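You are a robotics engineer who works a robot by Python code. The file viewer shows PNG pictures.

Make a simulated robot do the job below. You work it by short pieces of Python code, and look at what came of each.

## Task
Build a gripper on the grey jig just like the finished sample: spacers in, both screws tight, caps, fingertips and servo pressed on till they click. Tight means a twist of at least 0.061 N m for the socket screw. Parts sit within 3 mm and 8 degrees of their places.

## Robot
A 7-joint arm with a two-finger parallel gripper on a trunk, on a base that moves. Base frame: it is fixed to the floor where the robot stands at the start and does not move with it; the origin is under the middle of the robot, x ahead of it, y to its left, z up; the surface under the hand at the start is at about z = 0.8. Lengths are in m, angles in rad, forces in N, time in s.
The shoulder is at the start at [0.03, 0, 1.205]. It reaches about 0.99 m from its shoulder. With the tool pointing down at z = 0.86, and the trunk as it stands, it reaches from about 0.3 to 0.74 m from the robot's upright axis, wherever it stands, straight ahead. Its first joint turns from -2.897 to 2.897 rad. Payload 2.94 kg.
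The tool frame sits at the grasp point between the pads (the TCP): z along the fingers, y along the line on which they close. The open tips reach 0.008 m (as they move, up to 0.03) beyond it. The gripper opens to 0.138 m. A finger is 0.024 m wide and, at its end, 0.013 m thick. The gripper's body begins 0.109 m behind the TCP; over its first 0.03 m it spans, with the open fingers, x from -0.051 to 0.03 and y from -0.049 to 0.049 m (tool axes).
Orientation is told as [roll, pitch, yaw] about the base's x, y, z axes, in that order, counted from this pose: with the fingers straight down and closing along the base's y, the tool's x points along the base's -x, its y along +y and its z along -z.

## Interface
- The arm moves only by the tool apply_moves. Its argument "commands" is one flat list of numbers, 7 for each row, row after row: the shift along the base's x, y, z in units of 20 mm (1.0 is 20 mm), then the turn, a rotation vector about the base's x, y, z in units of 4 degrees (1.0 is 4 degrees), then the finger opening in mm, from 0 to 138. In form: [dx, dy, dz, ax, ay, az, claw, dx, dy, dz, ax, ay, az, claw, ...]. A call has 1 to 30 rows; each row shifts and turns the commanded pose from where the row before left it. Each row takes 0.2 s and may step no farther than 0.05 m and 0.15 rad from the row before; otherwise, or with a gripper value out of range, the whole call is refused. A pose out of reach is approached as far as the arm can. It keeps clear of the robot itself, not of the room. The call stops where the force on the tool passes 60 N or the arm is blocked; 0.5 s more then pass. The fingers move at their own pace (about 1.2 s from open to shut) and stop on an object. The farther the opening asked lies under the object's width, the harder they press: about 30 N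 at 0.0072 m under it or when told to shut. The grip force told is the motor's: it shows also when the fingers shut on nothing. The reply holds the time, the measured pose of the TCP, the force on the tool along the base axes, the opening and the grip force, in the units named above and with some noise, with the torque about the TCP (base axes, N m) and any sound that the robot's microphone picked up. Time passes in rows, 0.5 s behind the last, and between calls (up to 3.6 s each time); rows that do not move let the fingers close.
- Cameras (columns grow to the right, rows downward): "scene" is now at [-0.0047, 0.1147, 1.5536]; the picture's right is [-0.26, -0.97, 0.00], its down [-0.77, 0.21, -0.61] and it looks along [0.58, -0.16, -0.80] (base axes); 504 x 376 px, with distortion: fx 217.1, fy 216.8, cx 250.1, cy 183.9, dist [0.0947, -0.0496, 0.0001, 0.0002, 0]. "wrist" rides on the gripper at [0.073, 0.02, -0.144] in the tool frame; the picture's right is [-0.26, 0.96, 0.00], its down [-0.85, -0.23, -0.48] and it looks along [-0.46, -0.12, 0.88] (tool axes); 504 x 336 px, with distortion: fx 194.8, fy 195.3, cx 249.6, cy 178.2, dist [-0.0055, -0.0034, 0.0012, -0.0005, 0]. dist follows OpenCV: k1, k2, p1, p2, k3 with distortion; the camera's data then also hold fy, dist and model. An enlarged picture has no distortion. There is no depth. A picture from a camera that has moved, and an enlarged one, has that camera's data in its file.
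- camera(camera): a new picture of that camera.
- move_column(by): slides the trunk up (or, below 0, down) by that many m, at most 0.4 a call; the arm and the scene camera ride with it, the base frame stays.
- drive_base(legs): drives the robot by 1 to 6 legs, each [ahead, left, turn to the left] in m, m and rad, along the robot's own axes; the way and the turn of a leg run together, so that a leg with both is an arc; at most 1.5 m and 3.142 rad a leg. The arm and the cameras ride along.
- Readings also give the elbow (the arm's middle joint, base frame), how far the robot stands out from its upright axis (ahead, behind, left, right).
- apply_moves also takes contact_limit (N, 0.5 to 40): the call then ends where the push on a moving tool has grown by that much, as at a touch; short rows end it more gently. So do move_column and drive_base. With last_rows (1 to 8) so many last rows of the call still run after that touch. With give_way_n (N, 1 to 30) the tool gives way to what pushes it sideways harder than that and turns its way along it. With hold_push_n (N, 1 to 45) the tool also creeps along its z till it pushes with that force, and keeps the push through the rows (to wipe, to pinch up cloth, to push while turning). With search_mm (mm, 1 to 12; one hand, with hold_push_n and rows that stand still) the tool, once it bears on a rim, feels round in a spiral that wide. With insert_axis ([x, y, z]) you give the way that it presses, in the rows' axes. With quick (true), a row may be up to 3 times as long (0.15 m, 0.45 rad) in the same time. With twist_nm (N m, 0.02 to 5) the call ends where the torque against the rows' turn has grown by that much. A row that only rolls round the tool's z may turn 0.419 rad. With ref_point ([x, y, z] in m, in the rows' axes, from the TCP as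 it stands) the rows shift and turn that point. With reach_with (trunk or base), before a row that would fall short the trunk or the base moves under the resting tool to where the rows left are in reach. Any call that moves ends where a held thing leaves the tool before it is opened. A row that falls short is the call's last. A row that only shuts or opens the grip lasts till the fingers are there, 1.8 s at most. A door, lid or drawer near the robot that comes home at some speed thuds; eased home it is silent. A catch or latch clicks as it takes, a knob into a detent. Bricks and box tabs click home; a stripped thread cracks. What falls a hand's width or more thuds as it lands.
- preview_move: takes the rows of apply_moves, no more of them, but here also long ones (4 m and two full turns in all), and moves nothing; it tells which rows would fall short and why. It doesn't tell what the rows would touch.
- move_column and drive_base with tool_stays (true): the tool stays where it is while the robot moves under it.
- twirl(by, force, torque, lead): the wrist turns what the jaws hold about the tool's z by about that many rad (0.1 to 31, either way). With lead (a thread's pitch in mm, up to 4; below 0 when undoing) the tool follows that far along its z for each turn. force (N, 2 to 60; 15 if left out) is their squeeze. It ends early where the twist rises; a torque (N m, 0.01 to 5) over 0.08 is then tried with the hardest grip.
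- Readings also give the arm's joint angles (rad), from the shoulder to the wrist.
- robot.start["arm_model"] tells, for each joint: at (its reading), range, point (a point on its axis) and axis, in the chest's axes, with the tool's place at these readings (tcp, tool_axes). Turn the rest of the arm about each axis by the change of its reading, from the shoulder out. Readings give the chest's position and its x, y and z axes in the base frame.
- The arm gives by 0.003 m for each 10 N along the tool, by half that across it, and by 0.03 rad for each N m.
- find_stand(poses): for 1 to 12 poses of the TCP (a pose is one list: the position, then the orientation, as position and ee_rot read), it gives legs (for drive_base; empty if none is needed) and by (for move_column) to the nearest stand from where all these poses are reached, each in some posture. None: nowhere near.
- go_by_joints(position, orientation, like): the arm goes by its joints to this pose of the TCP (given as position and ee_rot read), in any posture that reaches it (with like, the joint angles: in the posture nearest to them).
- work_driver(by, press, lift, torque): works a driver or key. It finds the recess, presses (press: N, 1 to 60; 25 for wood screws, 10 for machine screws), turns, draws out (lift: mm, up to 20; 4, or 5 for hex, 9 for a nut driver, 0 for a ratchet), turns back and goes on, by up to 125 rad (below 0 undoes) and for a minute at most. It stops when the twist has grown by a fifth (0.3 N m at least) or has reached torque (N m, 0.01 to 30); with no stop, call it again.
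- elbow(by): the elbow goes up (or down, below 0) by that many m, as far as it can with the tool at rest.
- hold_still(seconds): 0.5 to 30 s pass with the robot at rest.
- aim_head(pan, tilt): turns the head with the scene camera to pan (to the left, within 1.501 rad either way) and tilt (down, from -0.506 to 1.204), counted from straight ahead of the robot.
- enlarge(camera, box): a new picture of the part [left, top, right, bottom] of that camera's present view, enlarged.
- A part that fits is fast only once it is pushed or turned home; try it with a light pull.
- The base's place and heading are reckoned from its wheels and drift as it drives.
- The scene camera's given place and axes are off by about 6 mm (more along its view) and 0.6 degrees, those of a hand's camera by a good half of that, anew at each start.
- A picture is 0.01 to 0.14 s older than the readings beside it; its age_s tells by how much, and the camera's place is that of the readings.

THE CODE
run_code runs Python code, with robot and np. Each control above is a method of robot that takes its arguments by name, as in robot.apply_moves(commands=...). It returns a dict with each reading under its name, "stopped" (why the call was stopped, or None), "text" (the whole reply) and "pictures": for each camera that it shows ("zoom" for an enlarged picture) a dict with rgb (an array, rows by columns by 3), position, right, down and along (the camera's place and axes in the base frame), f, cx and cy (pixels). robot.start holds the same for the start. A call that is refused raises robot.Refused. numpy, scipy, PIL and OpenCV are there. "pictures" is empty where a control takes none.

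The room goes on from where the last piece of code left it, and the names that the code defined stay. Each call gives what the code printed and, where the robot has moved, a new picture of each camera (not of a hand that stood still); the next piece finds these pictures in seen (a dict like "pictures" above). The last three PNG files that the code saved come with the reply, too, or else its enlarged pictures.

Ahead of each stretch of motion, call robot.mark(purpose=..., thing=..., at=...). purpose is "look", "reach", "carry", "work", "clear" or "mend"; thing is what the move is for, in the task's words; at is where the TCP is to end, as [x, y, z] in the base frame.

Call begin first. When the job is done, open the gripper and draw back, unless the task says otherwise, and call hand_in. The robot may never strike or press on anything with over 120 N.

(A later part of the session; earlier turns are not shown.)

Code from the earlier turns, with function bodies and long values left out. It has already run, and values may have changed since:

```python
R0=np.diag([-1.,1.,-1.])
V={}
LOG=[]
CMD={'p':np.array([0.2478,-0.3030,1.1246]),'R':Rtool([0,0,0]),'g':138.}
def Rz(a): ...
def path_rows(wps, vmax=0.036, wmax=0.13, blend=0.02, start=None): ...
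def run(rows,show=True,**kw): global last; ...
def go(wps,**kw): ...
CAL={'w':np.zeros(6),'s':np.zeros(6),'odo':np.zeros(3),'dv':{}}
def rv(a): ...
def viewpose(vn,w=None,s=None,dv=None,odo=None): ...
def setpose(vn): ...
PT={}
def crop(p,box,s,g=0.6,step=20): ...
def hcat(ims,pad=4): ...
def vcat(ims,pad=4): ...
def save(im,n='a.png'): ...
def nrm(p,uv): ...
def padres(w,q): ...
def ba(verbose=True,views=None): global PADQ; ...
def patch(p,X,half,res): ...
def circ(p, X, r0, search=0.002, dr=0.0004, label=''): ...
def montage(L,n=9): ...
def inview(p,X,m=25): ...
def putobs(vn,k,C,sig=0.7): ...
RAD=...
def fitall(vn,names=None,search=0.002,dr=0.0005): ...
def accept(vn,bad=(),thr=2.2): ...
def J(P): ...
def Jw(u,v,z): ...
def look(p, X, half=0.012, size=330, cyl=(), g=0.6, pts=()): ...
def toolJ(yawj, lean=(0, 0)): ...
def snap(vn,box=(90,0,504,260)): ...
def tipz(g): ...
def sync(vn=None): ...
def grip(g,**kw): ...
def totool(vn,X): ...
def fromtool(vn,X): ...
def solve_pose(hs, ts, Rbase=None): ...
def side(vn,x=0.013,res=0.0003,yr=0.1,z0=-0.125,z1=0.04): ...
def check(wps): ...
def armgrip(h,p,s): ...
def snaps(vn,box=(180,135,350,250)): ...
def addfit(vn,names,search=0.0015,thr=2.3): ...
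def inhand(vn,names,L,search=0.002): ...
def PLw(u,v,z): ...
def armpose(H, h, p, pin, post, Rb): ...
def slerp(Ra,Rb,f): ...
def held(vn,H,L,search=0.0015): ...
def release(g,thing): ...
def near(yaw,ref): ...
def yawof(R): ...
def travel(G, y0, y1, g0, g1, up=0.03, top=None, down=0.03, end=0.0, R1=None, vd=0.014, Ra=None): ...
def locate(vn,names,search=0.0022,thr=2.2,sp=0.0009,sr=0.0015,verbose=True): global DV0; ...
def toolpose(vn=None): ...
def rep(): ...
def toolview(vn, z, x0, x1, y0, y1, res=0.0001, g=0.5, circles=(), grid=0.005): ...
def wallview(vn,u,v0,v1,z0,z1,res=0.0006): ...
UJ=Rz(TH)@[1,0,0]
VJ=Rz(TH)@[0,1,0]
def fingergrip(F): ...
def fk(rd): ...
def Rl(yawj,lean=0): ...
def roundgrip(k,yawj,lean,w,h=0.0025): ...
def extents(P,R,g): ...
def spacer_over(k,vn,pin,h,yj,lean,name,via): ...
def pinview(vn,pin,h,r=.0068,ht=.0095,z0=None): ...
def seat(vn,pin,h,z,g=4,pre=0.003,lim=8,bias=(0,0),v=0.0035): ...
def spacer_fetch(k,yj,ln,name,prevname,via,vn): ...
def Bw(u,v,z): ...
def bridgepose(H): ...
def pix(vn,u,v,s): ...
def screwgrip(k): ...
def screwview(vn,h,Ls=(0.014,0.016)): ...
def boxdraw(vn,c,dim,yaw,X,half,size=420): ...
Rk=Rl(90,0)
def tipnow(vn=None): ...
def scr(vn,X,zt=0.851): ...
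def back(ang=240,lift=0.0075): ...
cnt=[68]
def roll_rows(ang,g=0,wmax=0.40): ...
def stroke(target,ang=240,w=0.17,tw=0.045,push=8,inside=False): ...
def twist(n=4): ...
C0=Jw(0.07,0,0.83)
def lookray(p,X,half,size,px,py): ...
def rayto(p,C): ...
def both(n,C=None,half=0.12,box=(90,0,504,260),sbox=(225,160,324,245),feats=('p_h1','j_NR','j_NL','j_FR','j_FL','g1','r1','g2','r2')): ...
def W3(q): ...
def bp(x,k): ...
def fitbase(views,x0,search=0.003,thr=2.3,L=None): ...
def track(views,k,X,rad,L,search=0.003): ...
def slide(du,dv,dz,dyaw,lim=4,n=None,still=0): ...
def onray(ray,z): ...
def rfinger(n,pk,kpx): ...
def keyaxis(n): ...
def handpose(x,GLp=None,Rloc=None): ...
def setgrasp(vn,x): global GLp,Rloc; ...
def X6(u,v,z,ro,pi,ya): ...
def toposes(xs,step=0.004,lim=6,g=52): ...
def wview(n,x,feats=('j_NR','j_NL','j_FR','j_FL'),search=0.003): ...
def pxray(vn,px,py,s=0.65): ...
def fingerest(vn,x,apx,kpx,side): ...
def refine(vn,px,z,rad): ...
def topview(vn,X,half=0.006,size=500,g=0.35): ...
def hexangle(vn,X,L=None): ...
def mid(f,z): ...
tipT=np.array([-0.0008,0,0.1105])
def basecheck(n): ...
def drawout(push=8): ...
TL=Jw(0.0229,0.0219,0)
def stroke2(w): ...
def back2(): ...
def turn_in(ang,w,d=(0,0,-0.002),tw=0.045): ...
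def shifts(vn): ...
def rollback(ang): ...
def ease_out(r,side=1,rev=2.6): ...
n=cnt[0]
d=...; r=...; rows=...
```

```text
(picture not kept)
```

```python
r,tn=stroke(TL,ang=55,w=0.04,tw=0.08,inside=True); print(r['text']); YT=r['ee_rot'][2]
if r['stopped'] and tn>0.05:
    robot.mark(purpose='clear',thing='hex key out of the left screw',at=list(CMD['p']+[0,0,0.004]))
    dr=(0.2*UJ-0.1*VJ+[0,0,1])
    st=[(dr*0,1.5),(dr*0.0006,1.0),(dr*0.0012,0.6),(dr*0.0012,0.5),(dr*0.001,0.4)]
    r=run([[*(np.array(a)/0.02),0,0,b/4,0] for a,b in st]+[[0,0,0,0,0,0,0]]*5); print('untwist',np.degrees(r['ee_rot'][2]-YT))
    cnt[0]+=1; n=cnt[0]; x=basecheck(n); shifts('w%d'%n)
    save(look(V['w%d'%n],Jw(0.03,0,0.83),0.05,700,g=0.6),'a.png')
```

```text
stroke 449.8 stopped in row 9: the torque grew by the amount asked; the commanded pose is now the measured one [0.428, -0.0426, 0.9582] [-0.002, 0.004, -1.682] F [-0.3, 0.0, -0.2] T [0.02, -0.01, 0.04] turned deg 16 tip [ 24.28  21.2  847.  ] []
t: 449.8
position: [0.428, -0.0426, 0.9582]
ee_rot: [-0.002, 0.004, -1.682]
force: [-0.3, 0.0, -0.2]
wrist_torque: [0.02, -0.01, 0.04]
gripper_width: 0.0162
grasp_force: 30.0
joint angles: [-0.419, 0.417, -0.613, 2.349, 0.511, 0.504, 1.07]
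elbow: [0.2586, 0.0507, 1.5229]
joints allow a turn about the tool's z of: [2.443, -5.585]
trunk travel left (down, up): [-0.426, 0.028]
robot x, y, heading: [0.0646, 0.0015, -0.002]
stands out: [0.417, 0.283, 0.283, 0.283]
chest position: [0.0647, -0.0002, 1.2046]
chest axes: [[1.0, -0.0005, 0.0001], [0.0005, 1.0, 0.0], [-0.0001, 0.0, 1.0]]
head pan, tilt: [-0.264, 0.92]
stopped in row 9: the torque grew by the amount asked; the commanded pose is now the measured one
t: 451.9 | position: [0.4277, -0.0435, 0.9623] | ee_rot: [-0.004, 0.004, -1.612] | force: [0.2, -0.5, -1.2] | mean force: [0.45, -0.25, -1.51] | wrist_torque: [-0.06, -0.03, -0.01] | gripper_width: 0.0162 | grasp_force: 30.1 | joints allow a turn about the tool's z of: [2.618, -5.585]
  cmd [ 0.4278 -0.0452  0.9615]  meas-cmd mm [-0.0593  1.7124  0.7996]  rot err mrad [ 0.6627  0.9341 -1.6383]
untwist 4.010704565915754
base: tail [0.6 0.5 0.5] roll,pitch,yaw [ 0.2 -0.1 -0.5] n 3 res [0.0, 0.0, 0.0] screw [ 23.1 -21.6 848.5] h1 under [  0.6   0.5 808.3] h2 under [ 73.8  -0.4 808.4]
tip [ 24.   20.7 850.7]
w107 {'t_gL': [0.8, -0.2], 't_gR': [3.1, -0.1], 't_lL': [0.9, -0.5], 't_lR': [0.6, -0.5], 'a_w': [0.9, -0.6], 'a_y': [2.1, -1.4], 'j_NL': [0.3, -0.1], 'j_FL': [0.7, -0.1]}
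at 452 s; pictures: scene, wrist, a.png
```

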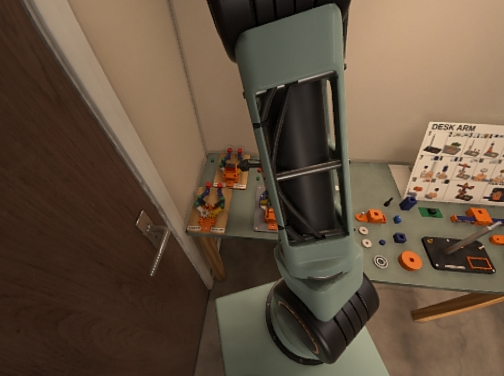

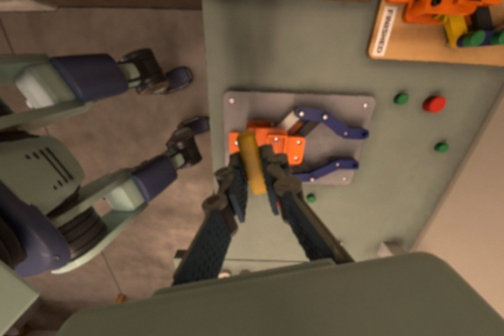

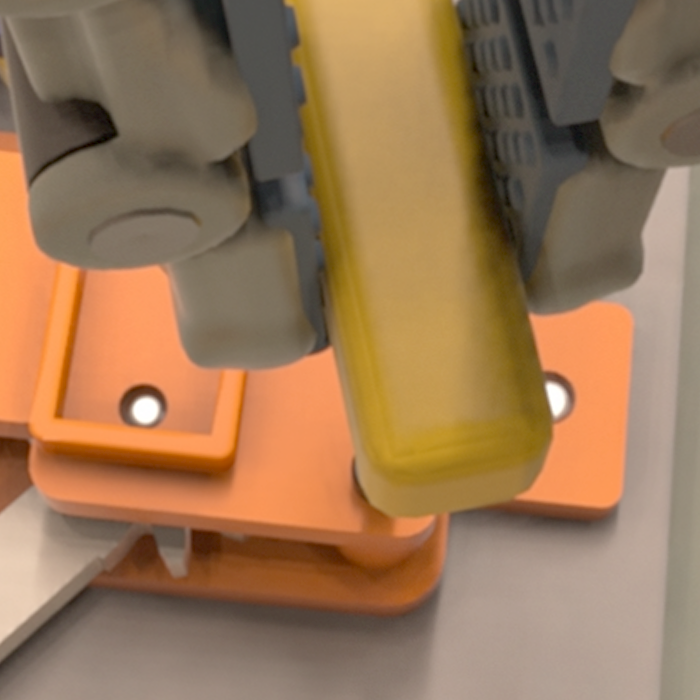

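```python
d=np.array([0.00025,-0.00015,0])
rows=[[*(d/0.02),0,0,0.4/4,0]]+[[0,0,0,0,0,0.4/4,0]]*3+[[0,0,0,0,0,0,0]]*5
r=run(rows,twist_nm=0.035); print('untwist',np.degrees(r['ee_rot'][2]-YT))
cnt[0]+=1; n=cnt[0]; x=basecheck(n); shifts('w%d'%n)
save(hcat([look(V['w%d'%k],Jw(0.03,0,0.83),0.05,700,g=0.6) for k in (n-1,n)],2),'a.png')
```

```text
t: 453.8 | position: [0.4282, -0.0437, 0.9624] | ee_rot: [-0.004, 0.003, -1.585] | force: [0.8, 0.5, -0.2] | mean force: [0.33, 0.08, -0.24] | wrist_torque: [-0.02, -0.01, -0.01] | gripper_width: 0.0162 | grasp_force: 29.8 | joints allow a turn about the tool's z of: [2.618, -5.585]
  cmd [ 0.428  -0.0454  0.9615]  meas-cmd mm [0.1907 1.6624 0.8996]  rot err mrad [-0.3631  0.9649 -2.564 ]
untwist 5.557690612768984
base: tail [0.5 0.3 0.5] roll,pitch,yaw [ 0.1 -0.1 -0.3] n 3 res [0.0, 0.0, 0.0] screw [ 23.1 -21.7 848.5] h1 under [  0.6   0.3 808.3] h2 under [ 73.8  -0.5 808.4]
tip [ 24.6  20.5 850.7]
w108 {'t_gL': [0.7, -0.3], 't_gR': [0.7, 0.7], 't_lL': [0.8, -0.5], 't_lR': [0.6, -0.5], 'a_w': [0.7, -0.6], 'a_y': [3.3, -1.9], 'j_NL': [0.0, -0.3], 'j_FL': [0.5, 0.1]}
at 454 s; pictures: scene, wrist, a.png
```

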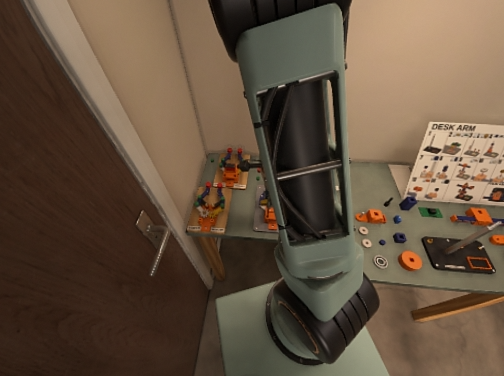

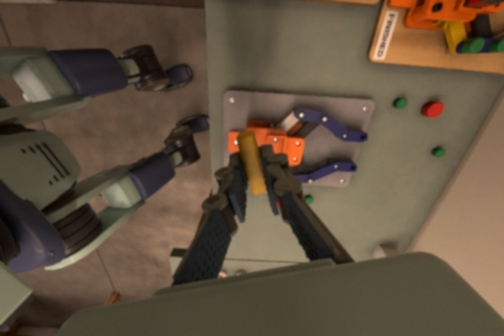

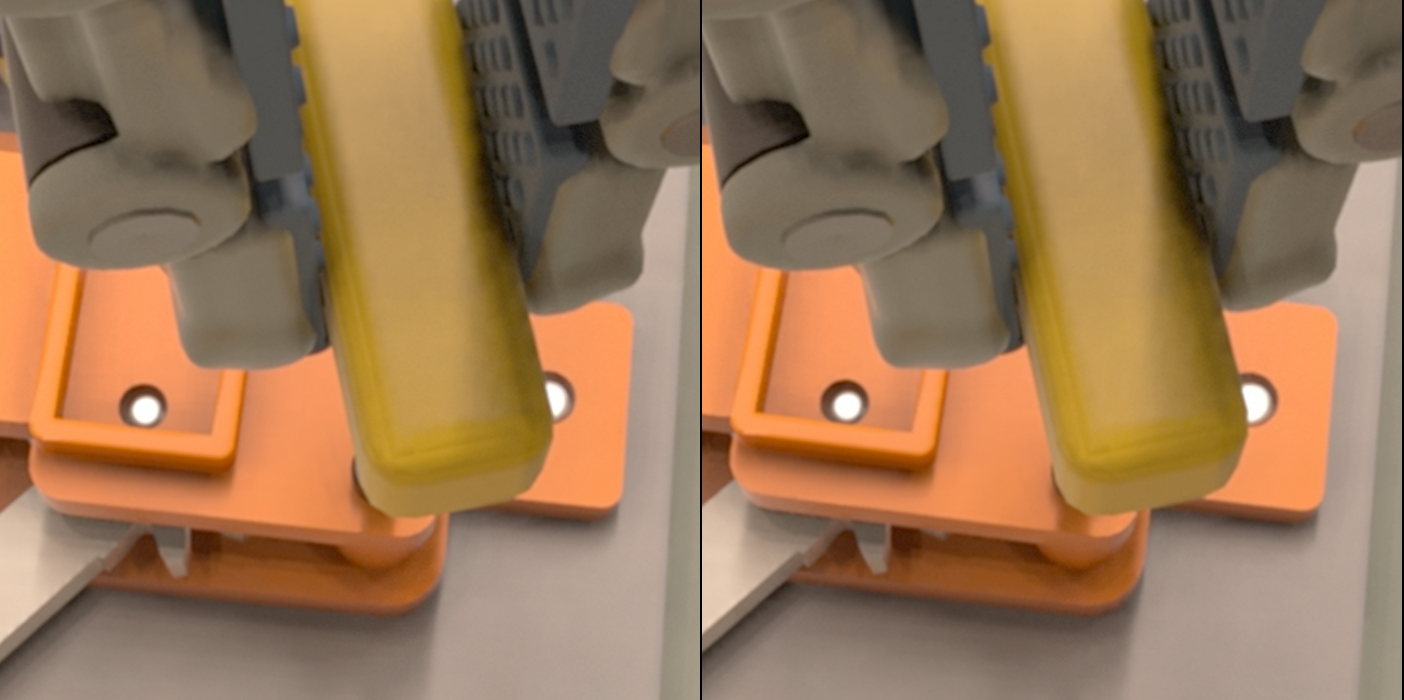

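```python
r=run([[0,0,0.002/0.02,0,0,0,0],[0,0,0.003/0.02,0,0,0,0]]+[[0,0,0,0,0,0,0]]*3)
assert r['mean force'][2]>-0.8
sync()
H=PT['key_h']+[0,0,0.007]-Rk@tipT
p0=CMD['p'].copy(); y0=yawof(CMD['R']); y1=yawof(Rk); T0=Rz(-y0)@CMD['R']
Rf=lambda f: Rz(y0+f*(y1-y0))@slerp(T0,R0,f)
def mid(f,z): q=p0+f*(H-p0); q[2]=z; return q
W=[(p0+[0,0,0.012],Rf(0.02),0,0.012),(mid(0.1,0.99),Rf(0.2),0),(mid(0.42,0.99),Rf(0.6),0),(mid(0.75,0.98),Rk,0),(mid(0.95,0.966),Rk,0,0.03),(H,Rk,0,0.012)]
rows=path_rows(W,wmax=0.145); print(len(rows)); check(W)
robot.mark(purpose='carry',thing='hex key back into its holder',at=list(H-[0,0,0.037]))
r=run(rows); rep()
cnt[0]+=1; n=cnt[0]; vn='w%d'%n
snap(vn); L=locate(vn,['j_FR','j_NR','j_FL','g1','r1','g3','g2','r2'])
X=tipnow(vn); print(n,J(X)*1000)
snaps('s%d'%n,(225,130,345,245))
a=look(V[vn],X,0.02,600,g=0.7,pts=[X],cyl=[(*PT['key_h'][:2],0.8353,0.8353,0.00285)]); b=look(V['s%d'%n],X,0.02,600,g=0.7,pts=[X],cyl=[(*PT['key_h'][:2],0.8353,0.8353,0.00285)])
save(hcat([a,b],2),'a.png'); save(look(V['s%d'%n],C0,0.12,1000,g=0.6),'b.png'); save(look(V[vn],Jw(0.05,0,0.83),0.08,1000,g=0.6),'c.png')
```

```text
t: 454.9 | position: [0.4278, -0.0446, 0.9659] | ee_rot: [-0.002, 0.003, -1.585] | force: [-0.2, -0.4, -0.4] | mean force: [0.29, -0.18, -0.17] | wrist_torque: [-0.04, 0.03, -0.01] | gripper_width: 0.0162 | grasp_force: 29.6 | joints allow a turn about the tool's z of: [2.618, -5.585]
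  cmd [ 0.428  -0.0454  0.9665]  meas-cmd mm [-0.2093  0.7624 -0.6004]  rot err mrad [-0.3889 -1.0349 -2.5704]
27
29 rows: every row is in reach
t: 460.8 | position: [0.6274, -0.3858, 0.9541] | ee_rot: [0.0, -0.005, 1.23] | force: [0.5, -0.4, -0.1] | wrist_torque: [-0.01, -0.02, 0.0] | gripper_width: 0.0162 | grasp_force: 29.8 | joints allow a turn about the tool's z of: [5.236, -1.396]
  cmd [ 0.6271 -0.3848  0.9528]  meas-cmd mm [ 0.2836 -0.9637  1.2681]  rot err mrad [ 4.7098 -1.6787  3.2037]
  est [ 0.6271 -0.3853  0.9545] J [ 327.6 -231.7  954.5] est-cmd [-0.06 -0.46  1.67] [ 2.5 -2.9  3.1] chest [0.0654, 0.0, 1.2047] base [0.0646, 0.0015, -0.002]
w109 dv [-0.24  0.18 -0.15 -0.94 -1.15  0.07] {'j_FR': [-0.07, 0.31], 'j_NR': [-0.7, -0.39], 'g1': [0.48, -0.04], 'r1': [0.3, 0.09], 'g3': [0.0, -0.03]}
109 [ 327.4982 -230.3556  843.8613]
at 461 s; pictures: scene, wrist, a.png, b.png, c.png
```

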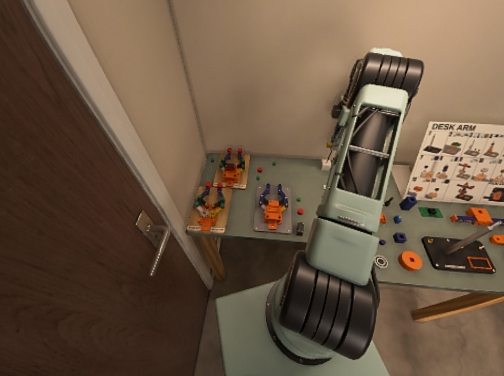

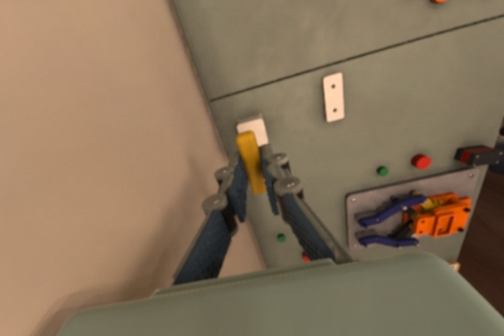

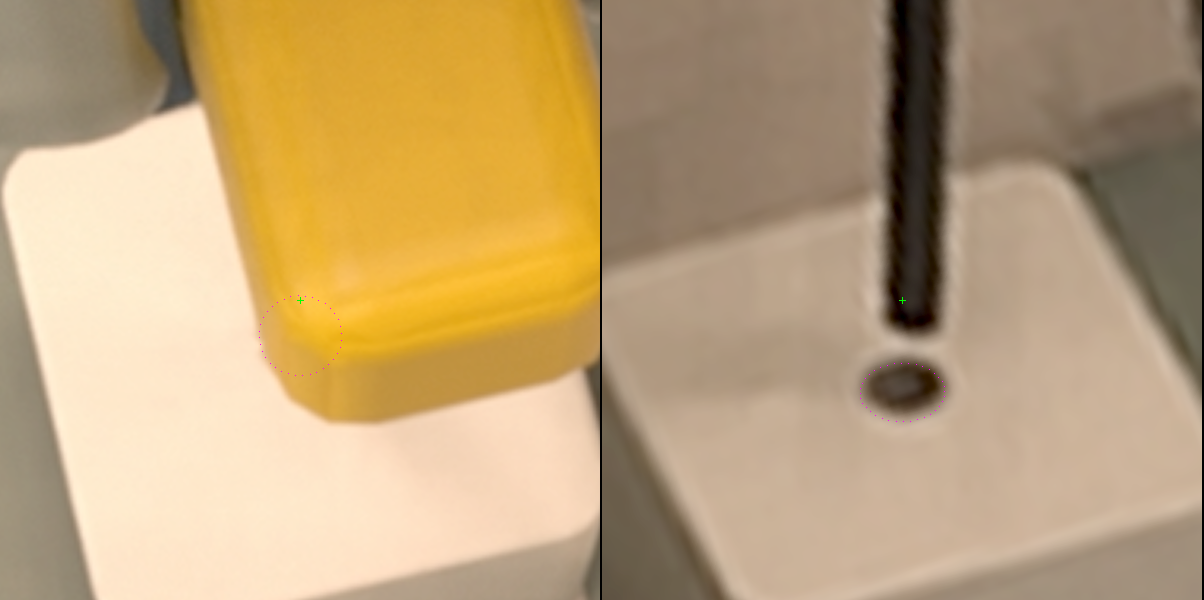

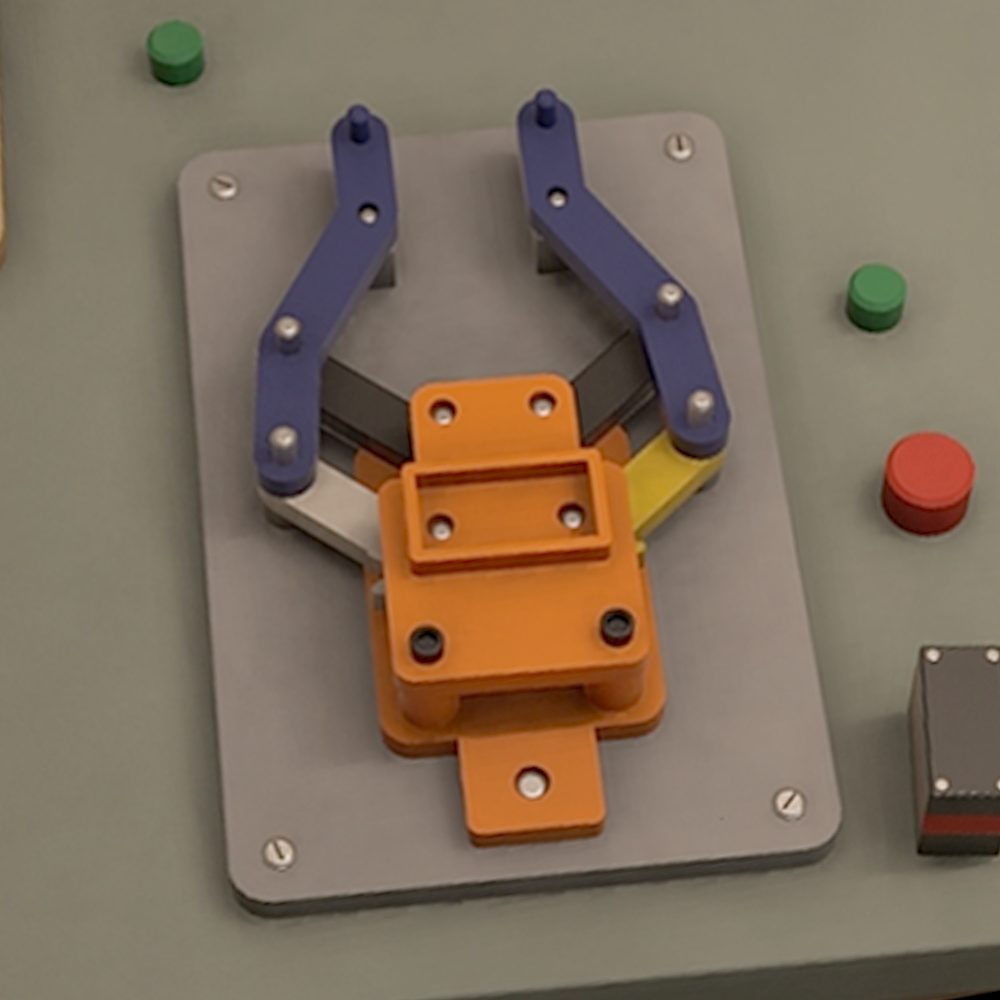

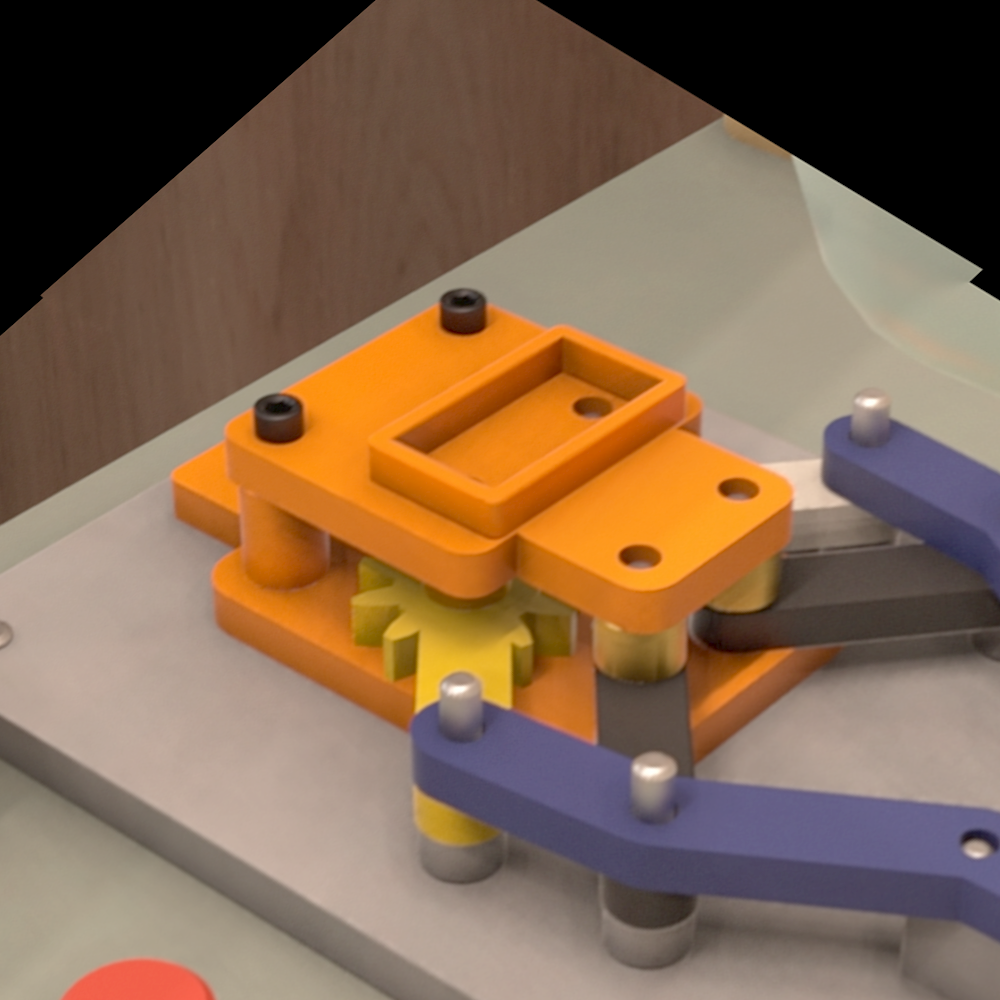

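```python
p1=CMD['p']+[0.0004,0.00045,-0.003]; Pt=np.r_[p1[:2],CMD['p'][2]+0.8055-0.8435]
r=go([(p1,Rk,0,0.003),(p1-[0,0,0.007],Rk,0,0.004),(Pt,Rk,0,0.005)],contact_limit=4); rep(); print(J(tipnow())*1000)
ims=[]
for vn in ('w37','w38','w42','w46','w81','w109'):
    for k,X in (('fin',Jw(0.184+0.09,0.1896,0.84)),):
        if inview(V[vn],X,20): ims.append((vn,look(V[vn],X,0.11,700,g=0.6)))
print([a for a,b in ims]); save(montage([b for a,b in ims],2),'a.png')
```

```text
t: 463.2 | position: [0.6293, -0.3845, 0.9159] | ee_rot: [0.0, -0.005, 1.23] | force: [-0.2, -0.8, 0.2] | wrist_torque: [0.04, 0.01, 0.02] | gripper_width: 0.0162 | grasp_force: 29.2 | joints allow a turn about the tool's z of: [5.236, -1.396]
  cmd [ 0.6275 -0.3844  0.9148]  meas-cmd mm [ 1.7836 -0.1137  1.0681]  rot err mrad [ 4.7098 -1.6787  3.2037]
  est [ 0.6275 -0.3847  0.916 ] J [ 327.9 -231.   916. ] est-cmd [ 0.02 -0.33  1.18] [ 3.4 -2.4  3.2] chest [0.0653, 0.0001, 1.2047] base [0.0646, 0.0015, -0.002]
[ 327.9936 -229.7077  805.5195]
['w37', 'w38', 'w46', 'w81']
at 463 s; pictures: scene, wrist, a.png
```

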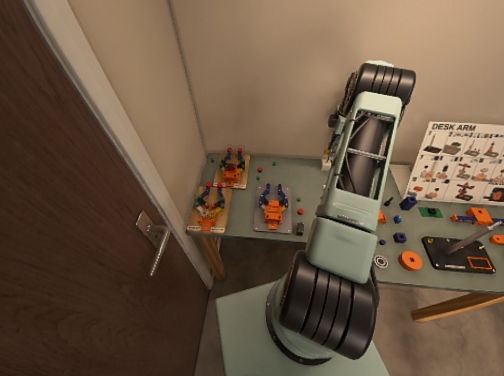

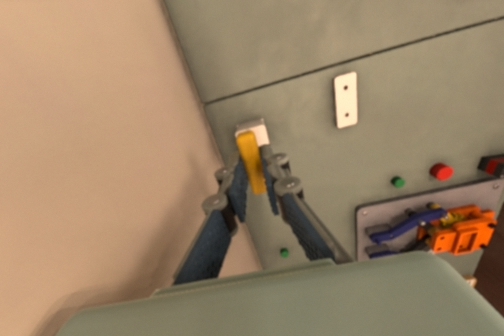

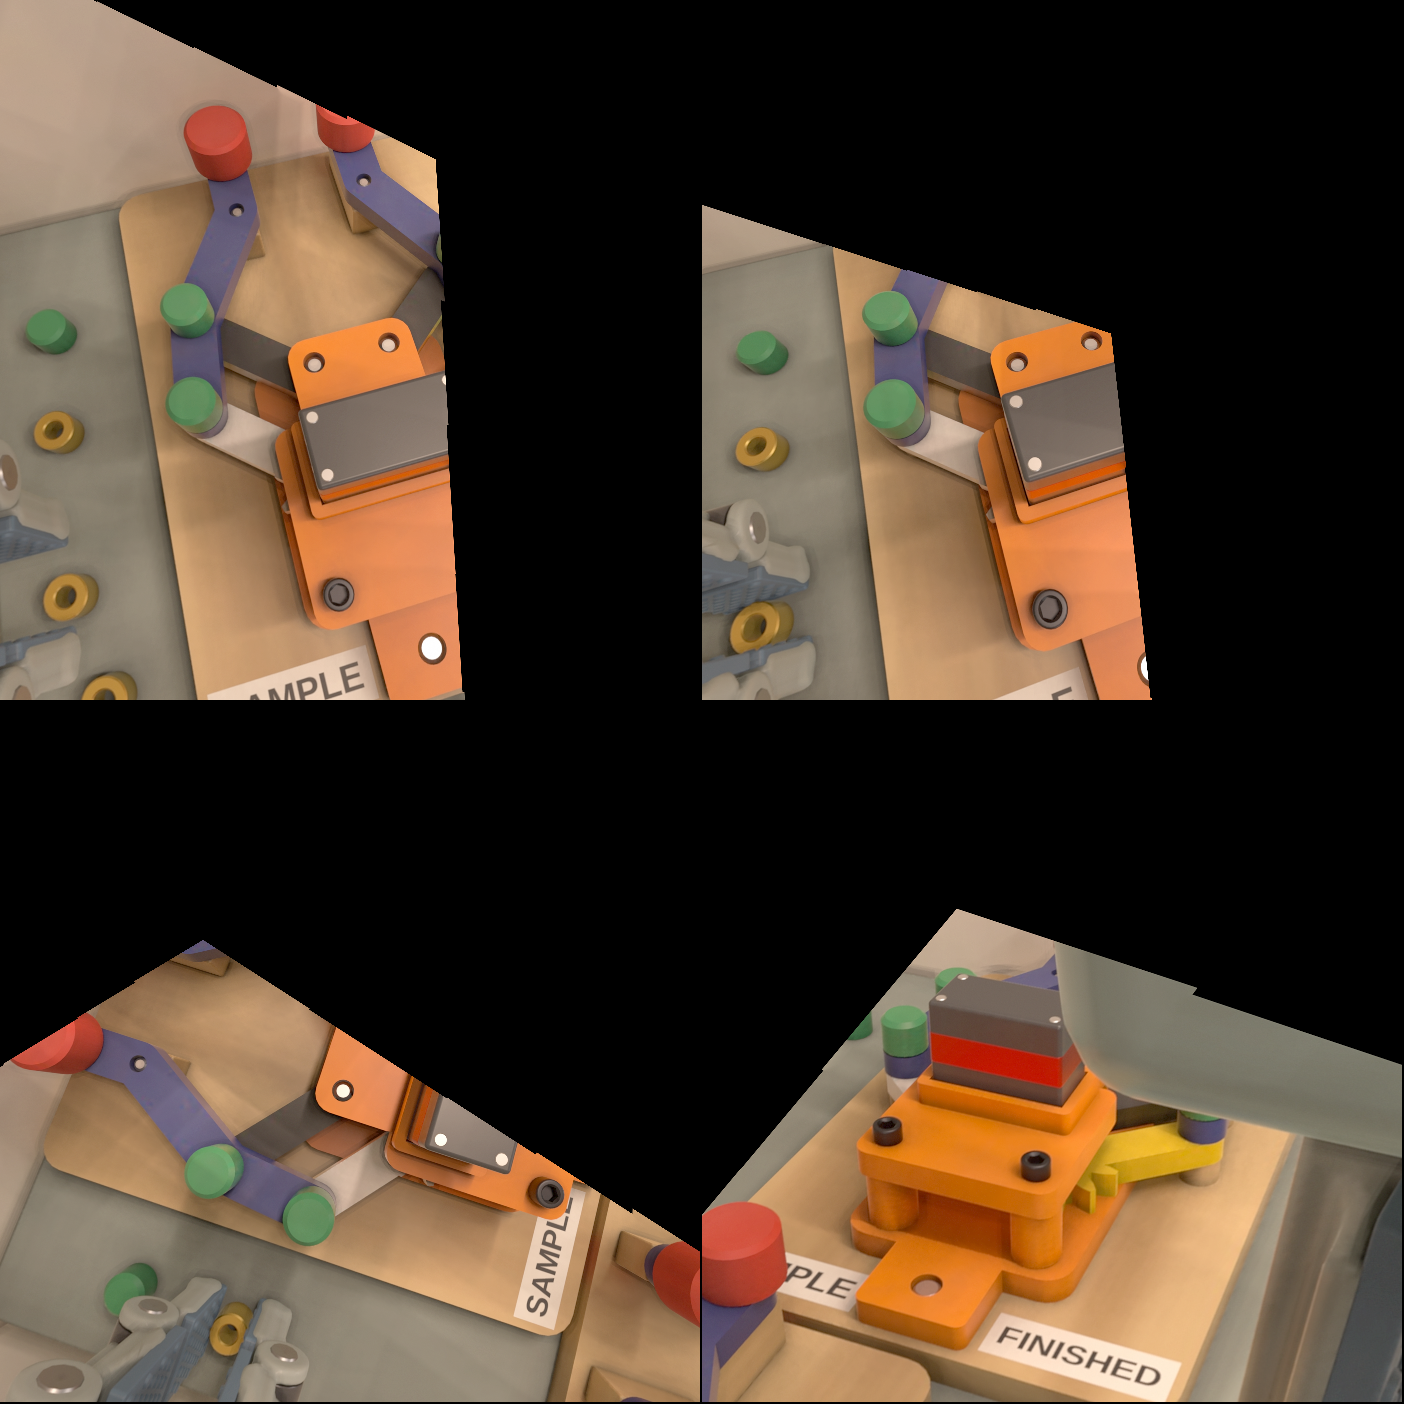

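```python
snaps('s110',(225,160,324,245))
PT['pegL']=Jw(0.180,0.0237,0.8415); PT['pegR']=Jw(0.180,-0.0242,0.8415); RAD['pegL']=RAD['pegR']=2.6
L=[]
for k in ['j_NR','j_NL','j_FR','j_FL','p_h1','t_gL','t_gR','t_lL','t_lR']:
    C,r_,s,vis=circ(V['s110'],PT[k],RAD[k]/1000,0.002,0.0003,k); print(k,((J(C)-J(PT[k]))*1000).round(2)[:2],round(s,2),end='; ')
def pinim(vn,k,half=0.008,size=300):
    P=PT[k]; rad=0.003 if k[0]=='a' else 0.0028
    return look(V[vn],np.r_[P[:2],0.8365],half,size,[(*P[:2],0.8323,0.8393 if k[0]=='a' else 0.8405,rad)],g=0.55)
ks=['a_y','a_R','a_w','a_L','pegR','pegL']
save(vcat([hcat([pinim(v,k) for k in ks],2) for v in ('s110','w109','w104','w103')],2),'a.png')
```

```text
j_NR [-0.22  0.12] 3.32; j_NL [0.13 0.22] 3.26; j_FR [-0.23  0.28] 2.63; j_FL [-0.17  0.28] 2.55; p_h1 [ 1.07 -0.16] 3.58; t_gL [0.43 0.02] 3.37; t_gR [0.45 0.2 ] 3.29; t_lL [ 0.41 -0.15] 3.5; t_lR [ 0.33 -0.19] 3.55;
at 463 s; pictures: a.png
```

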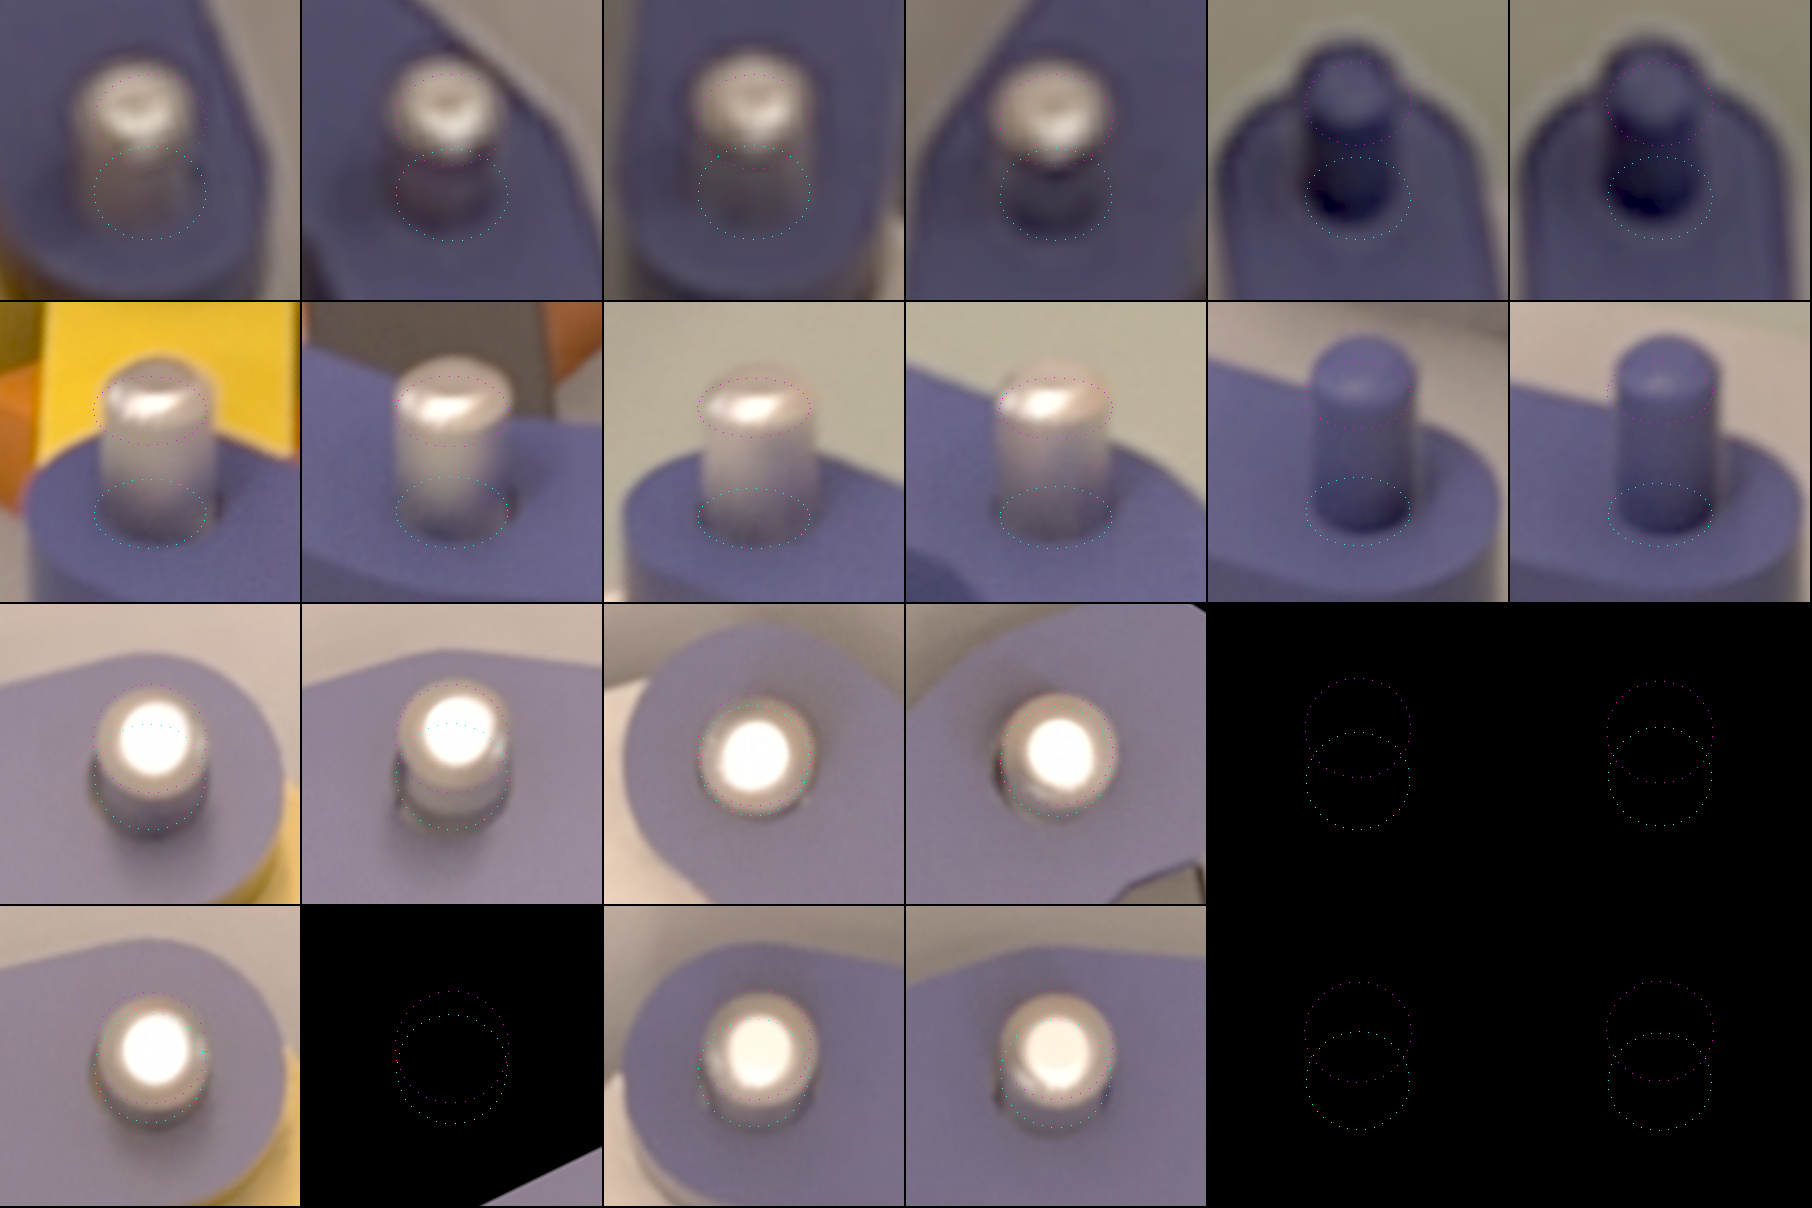

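```python
for k,dd in (('t_gL',(0.5,0)),('t_gR',(0.5,0)),('t_lL',(0.5,-0.3)),('t_lR',(0.5,-0.3)),('p_h1',(0.3,0)),('a_y',(0.1,0.25)),('a_R',(0.1,0.1)),('a_w',(0.25,-0.1)),('a_L',(0.1,0.1))):
    PT[k]=PT[k]+(UJ*dd[0]+VJ*dd[1])/1000
    if k[0]=='a': PT[k][2]=0.8406; RAD[k]=1.85
release(25,'hex key')
G,Rg=roundgrip('g3',90,0,15); print(J(G),extents(G,Rg,23))
p0=CMD['p'].copy(); b=G+[0,0,0.022]
def mid(f,z,back=0): q=p0+f*(b-p0)-back*UJ; q[2]=z; return q
W=[(p0+[0,0,0.03],Rk,25,0.016),(mid(0.2,0.95,0.008),Rk,25),(mid(0.55,0.92,0.012),Rg,23),(mid(0.92,0.872,0.003),Rg,23),(b,Rg,23,0.018),(G,Rg,23,0.009)]
check(W)
robot.mark(purpose='reach',thing='green cap',at=list(G))
r=go(W); rep()
cnt[0]=110
def nextw(box=(90,0,504,260)):
    cnt[0]+=1; vn='w%d'%cnt[0]; snap(vn,box); return vn
vn=nextw(); L=locate(vn,['j_FR','j_FL','r2','g2','g1','r1','a_R','a_L','a_y','a_w','t_lR','t_lL']); Hc=inhand(vn,['g3'],L)
save(montage(L),'a.png'); save(toolview(vn,Hc['g3'][2],-0.02,0.025,-0.03,0.03,circles=[(*Hc['g3'][:2],0.0075)]),'b.png')
```

```text
[0.3291 0.0004 0.8309] [0.3809 0.0523]
14 rows: every row is in reach
t: 467.0 | position: [0.7079, -0.1667, 0.8313] | ee_rot: [0.002, 0.0, 1.229] | force: [-0.2, -0.1, -0.1] | wrist_torque: [0.0, 0.01, -0.02] | gripper_width: 0.0236 | grasp_force: 0.0 | joints allow a turn about the tool's z of: [4.887, -1.92]
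  cmd [ 0.7067 -0.1674  0.8309]  meas-cmd mm [1.2066 0.6598 0.392 ]  rot err mrad [0.6724 1.8836 2.2037]
  est [ 0.706  -0.1669  0.8315] J [328.3   0.6 831.5] est-cmd [-0.68  0.5   0.55] [1.6 4.4 1.9] chest [0.0653, 0.0, 1.2047] base [0.0646, 0.0015, -0.002]
w111 dv [ 0.42 -0.51  0.21 -0.03  0.22 -0.14] {'j_FR': [0.11, -0.17], 'j_FL': [0.03, -0.11], 'g2': [-0.29, 0.35]}
g3 moved [-0.7  -0.21  0.  ] tool [ 0.33  0.28 22.42] score 1.77
at 467 s; pictures: scene, wrist, a.png, b.png
```

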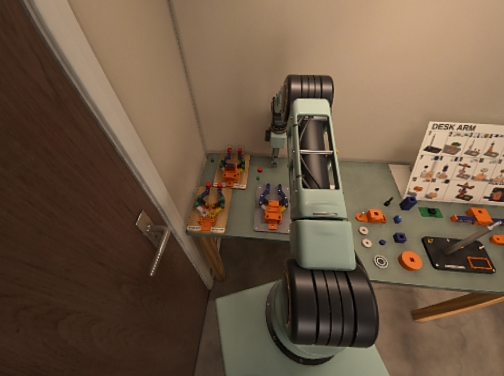

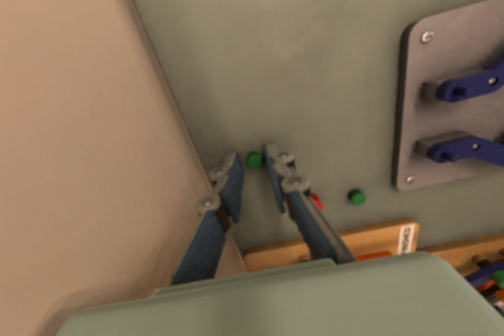

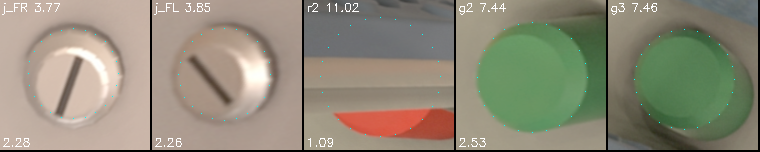

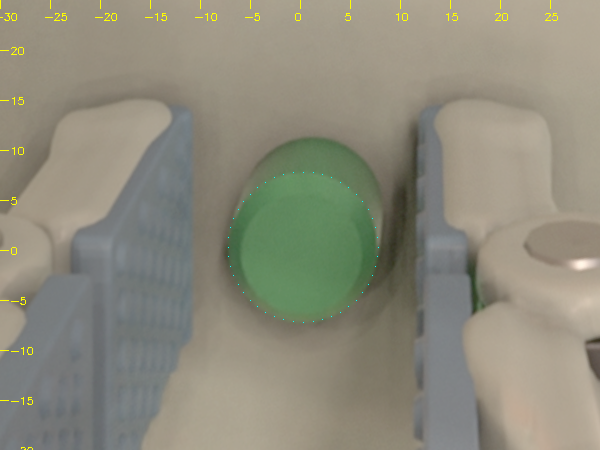

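```python
r=grip(6); 
vn=nextw((170,90,340,230)); CAL['dv'][vn]=CAL['dv']['w111'].copy(); setpose(vn); L=[]; Hc=inhand(vn,['g3'],L); h=Hc['g3']
def carry_cap(pin,h,Rp,hover,top=0.895,g=6,via=None,thing='green cap'):
    Hv=np.r_[PT[pin][:2],hover]-Rp@h; p0=CMD['p'].copy(); Ra=CMD['R'].copy()
    def mid(f,z): q=p0+f*(Hv-p0); q[2]=z; return q
    W=via(p0,Ra,Hv) if via else [(p0+[0,0,0.02],Ra,g,0.014),(mid(0.2,top-0.012),slerp(Ra,Rp,0.1),g),(mid(0.55,top),slerp(Ra,Rp,0.65),g),(mid(0.93,Hv[2]+0.012),Rp,g,0.03)]
    W.append((Hv,Rp,g,0.008))
    robot.mark(purpose='carry',thing=thing,at=list(Hv-[0,0,0.012]))
    r=go(W); rep(); return r
Rp=Rl(90,0)
r=carry_cap('a_y',h,Rp,0.8556)
FC=['j_NR','j_NL','j_FR','j_FL','p_h1','t_gL','t_gR','t_lL','t_lR','a_y','a_R','a_w','a_L','r1','g1']
def hoverlook(key,h,pin,skip=(),rad=0.0075,ht=0.0101):
    vn=nextw(); L=locate(vn,[k for k in FC if k!=pin and k not in skip],thr=2.0); h2=held(vn,{key:h},L)[key]
    X=fromtool(vn,h2); print('off pin',((J(X)-J(PT[pin]))*1000).round(2))
    save(montage(L),'a.png'); save(look(V[vn],np.r_[PT[pin][:2],0.842],0.02,700,[(*PT[pin][:2],0.833,0.840,.003),(*X[:2],X[2]-ht,X[2],rad)],g=0.5),'b.png'); return vn,h2
vn,h=hoverlook('g3',h,'a_y')
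```

```text
t: 467.8 | position: [0.7079, -0.1667, 0.8313] | ee_rot: [0.002, 0.0, 1.229] | force: [-1.0, -0.3, 0.6] | mean force: [-0.3, -0.2, 0.39] | wrist_torque: [-0.02, 0.01, 0.0] | gripper_width: 0.0148 | grasp_force: 26.4 | joints allow a turn about the tool's z of: [4.887, -1.92]
  cmd [ 0.7067 -0.1674  0.8309]  meas-cmd mm [1.2066 0.6598 0.392 ]  rot err mrad [0.6724 1.8836 2.2037]
g3 moved [ 1.25 -0.15  0.  ] tool [-0.27 -0.17 23.68] score 1.60
t: 470.7 | position: [0.4618, -0.1343, 0.8812] | ee_rot: [0.002, 0.0, 1.229] | force: [0.0, -0.2, -0.2] | wrist_torque: [0.0, 0.0, 0.0] | gripper_width: 0.0148 | grasp_force: 26.8 | joints allow a turn about the tool's z of: [5.585, -2.443]
  cmd [ 0.4604 -0.134   0.8793]  meas-cmd mm [ 1.3595 -0.2538  1.9179]  rot err mrad [0.6724 1.8836 2.2037]
  est [ 0.4604 -0.1343  0.8811] J [ 86.1 -51.5 881.1] est-cmd [-0.04 -0.21  1.83] [1.5 3.4 1.7] chest [0.0654, -0.0004, 1.2063] base [0.0646, 0.0015, -0.002]
w113 dv [ 0.49 -0.25 -0.75 -1.22 -1.55  0.82] {'j_NR': [-0.15, 0.26], 'j_NL': [-0.23, 0.11], 'j_FR': [-0.07, 0.09], 'p_h1': [-0.25, -0.36], 't_lL': [0.2, 0.07], 't_lR': [0.08, 0.14], 'r1': [-0.07, -0.12], 'g1': [0.22, -0.22]}
g3 slip [ 0.07 -0.3  -0.  ] J [ 86.77 -51.23 856.68] 1.74
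off pin [ 0.57 -0.18 16.08]
at 471 s; pictures: scene, wrist, a.png, b.png
```

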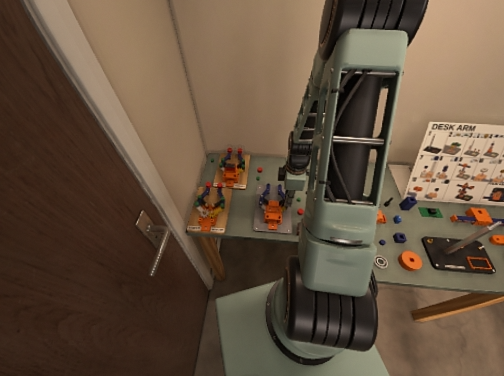

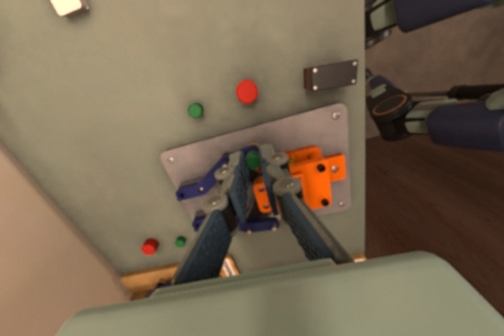

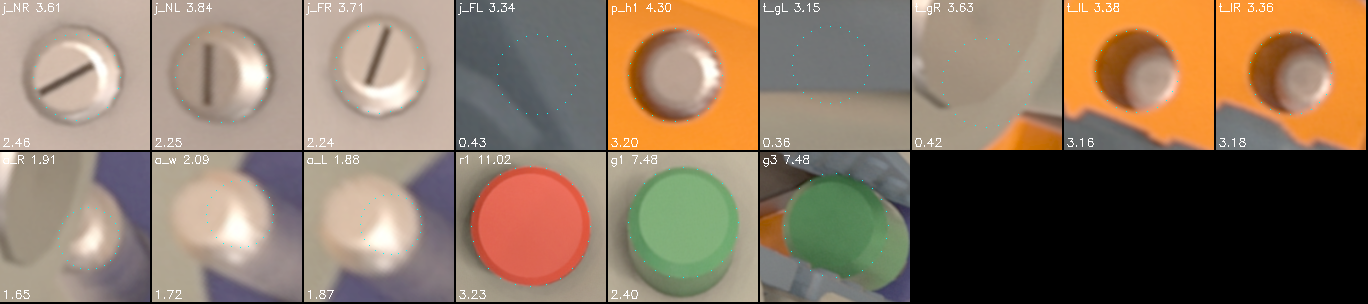

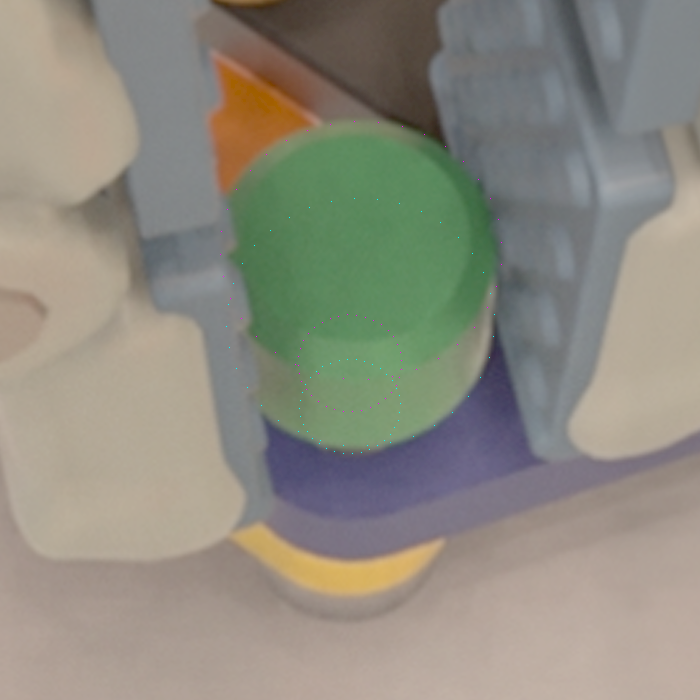

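```python
h=np.array([0.0001,-0.00035,0.023])
robot.mark(purpose='work',thing='green cap onto the right rear pin',at=list(np.r_[PT['a_y'][:2],0.843+0.023]))
r=seat(vn,'a_y',h,0.842,g=6,pre=0.003,lim=6,v=0.003)
def ringz(h,vn=None): pf,Rf=toolpose(vn); return J(pf+Rf@h)*1000
print(ringz(h)); print(r['text'])
```

```text
t: 472.4 | position: [0.4605, -0.1335, 0.8663] | ee_rot: [0.002, 0.0, 1.229] | force: [0.0, 0.8, 0.7] | wrist_torque: [-0.04, -0.03, 0.03] | gripper_width: 0.0148 | grasp_force: 26.9 | joints allow a turn about the tool's z of: [5.585, -2.443] | heard: snap
  cmd [ 0.4604 -0.1336  0.8658]  meas-cmd mm [0.0627 0.1455 0.4994]  rot err mrad [ 0.4358  0.0608 -0.3229]
  est [ 0.4612 -0.1342  0.8679] J [ 86.8 -51.2 867.9] est-cmd [ 0.76 -0.54  2.06] [-0.9 -0.8 -1.3] chest [0.0653, -0.0004, 1.2063] base [0.0646, 0.0015, -0.002]
[ 87.1232 -51.3163 844.8605]
t: 472.4
position: [0.4605, -0.1335, 0.8663]
ee_rot: [0.002, 0.0, 1.229]
force: [0.0, 0.8, 0.7]
wrist_torque: [-0.04, -0.03, 0.03]
gripper_width: 0.0148
grasp_force: 26.9
joint angles: [0.372, 0.684, 0.026, 2.155, -0.058, 0.304, -1.525]
elbow: [0.3298, -0.0915, 1.4635]
joints allow a turn about the tool's z of: [5.585, -2.443]
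trunk travel left (down, up): [-0.426, 0.028]
robot x, y, heading: [0.0646, 0.0015, -0.002]
stands out: [0.452, 0.283, 0.283, 0.283]
chest position: [0.0653, -0.0004, 1.2063]
chest axes: [[1.0, -0.0005, 0.0], [0.0005, 1.0, 0.0], [0.0, 0.0, 1.0]]
head pan, tilt: [-0.264, 0.92]
heard: snap
at 472 s; pictures: scene, wrist
```

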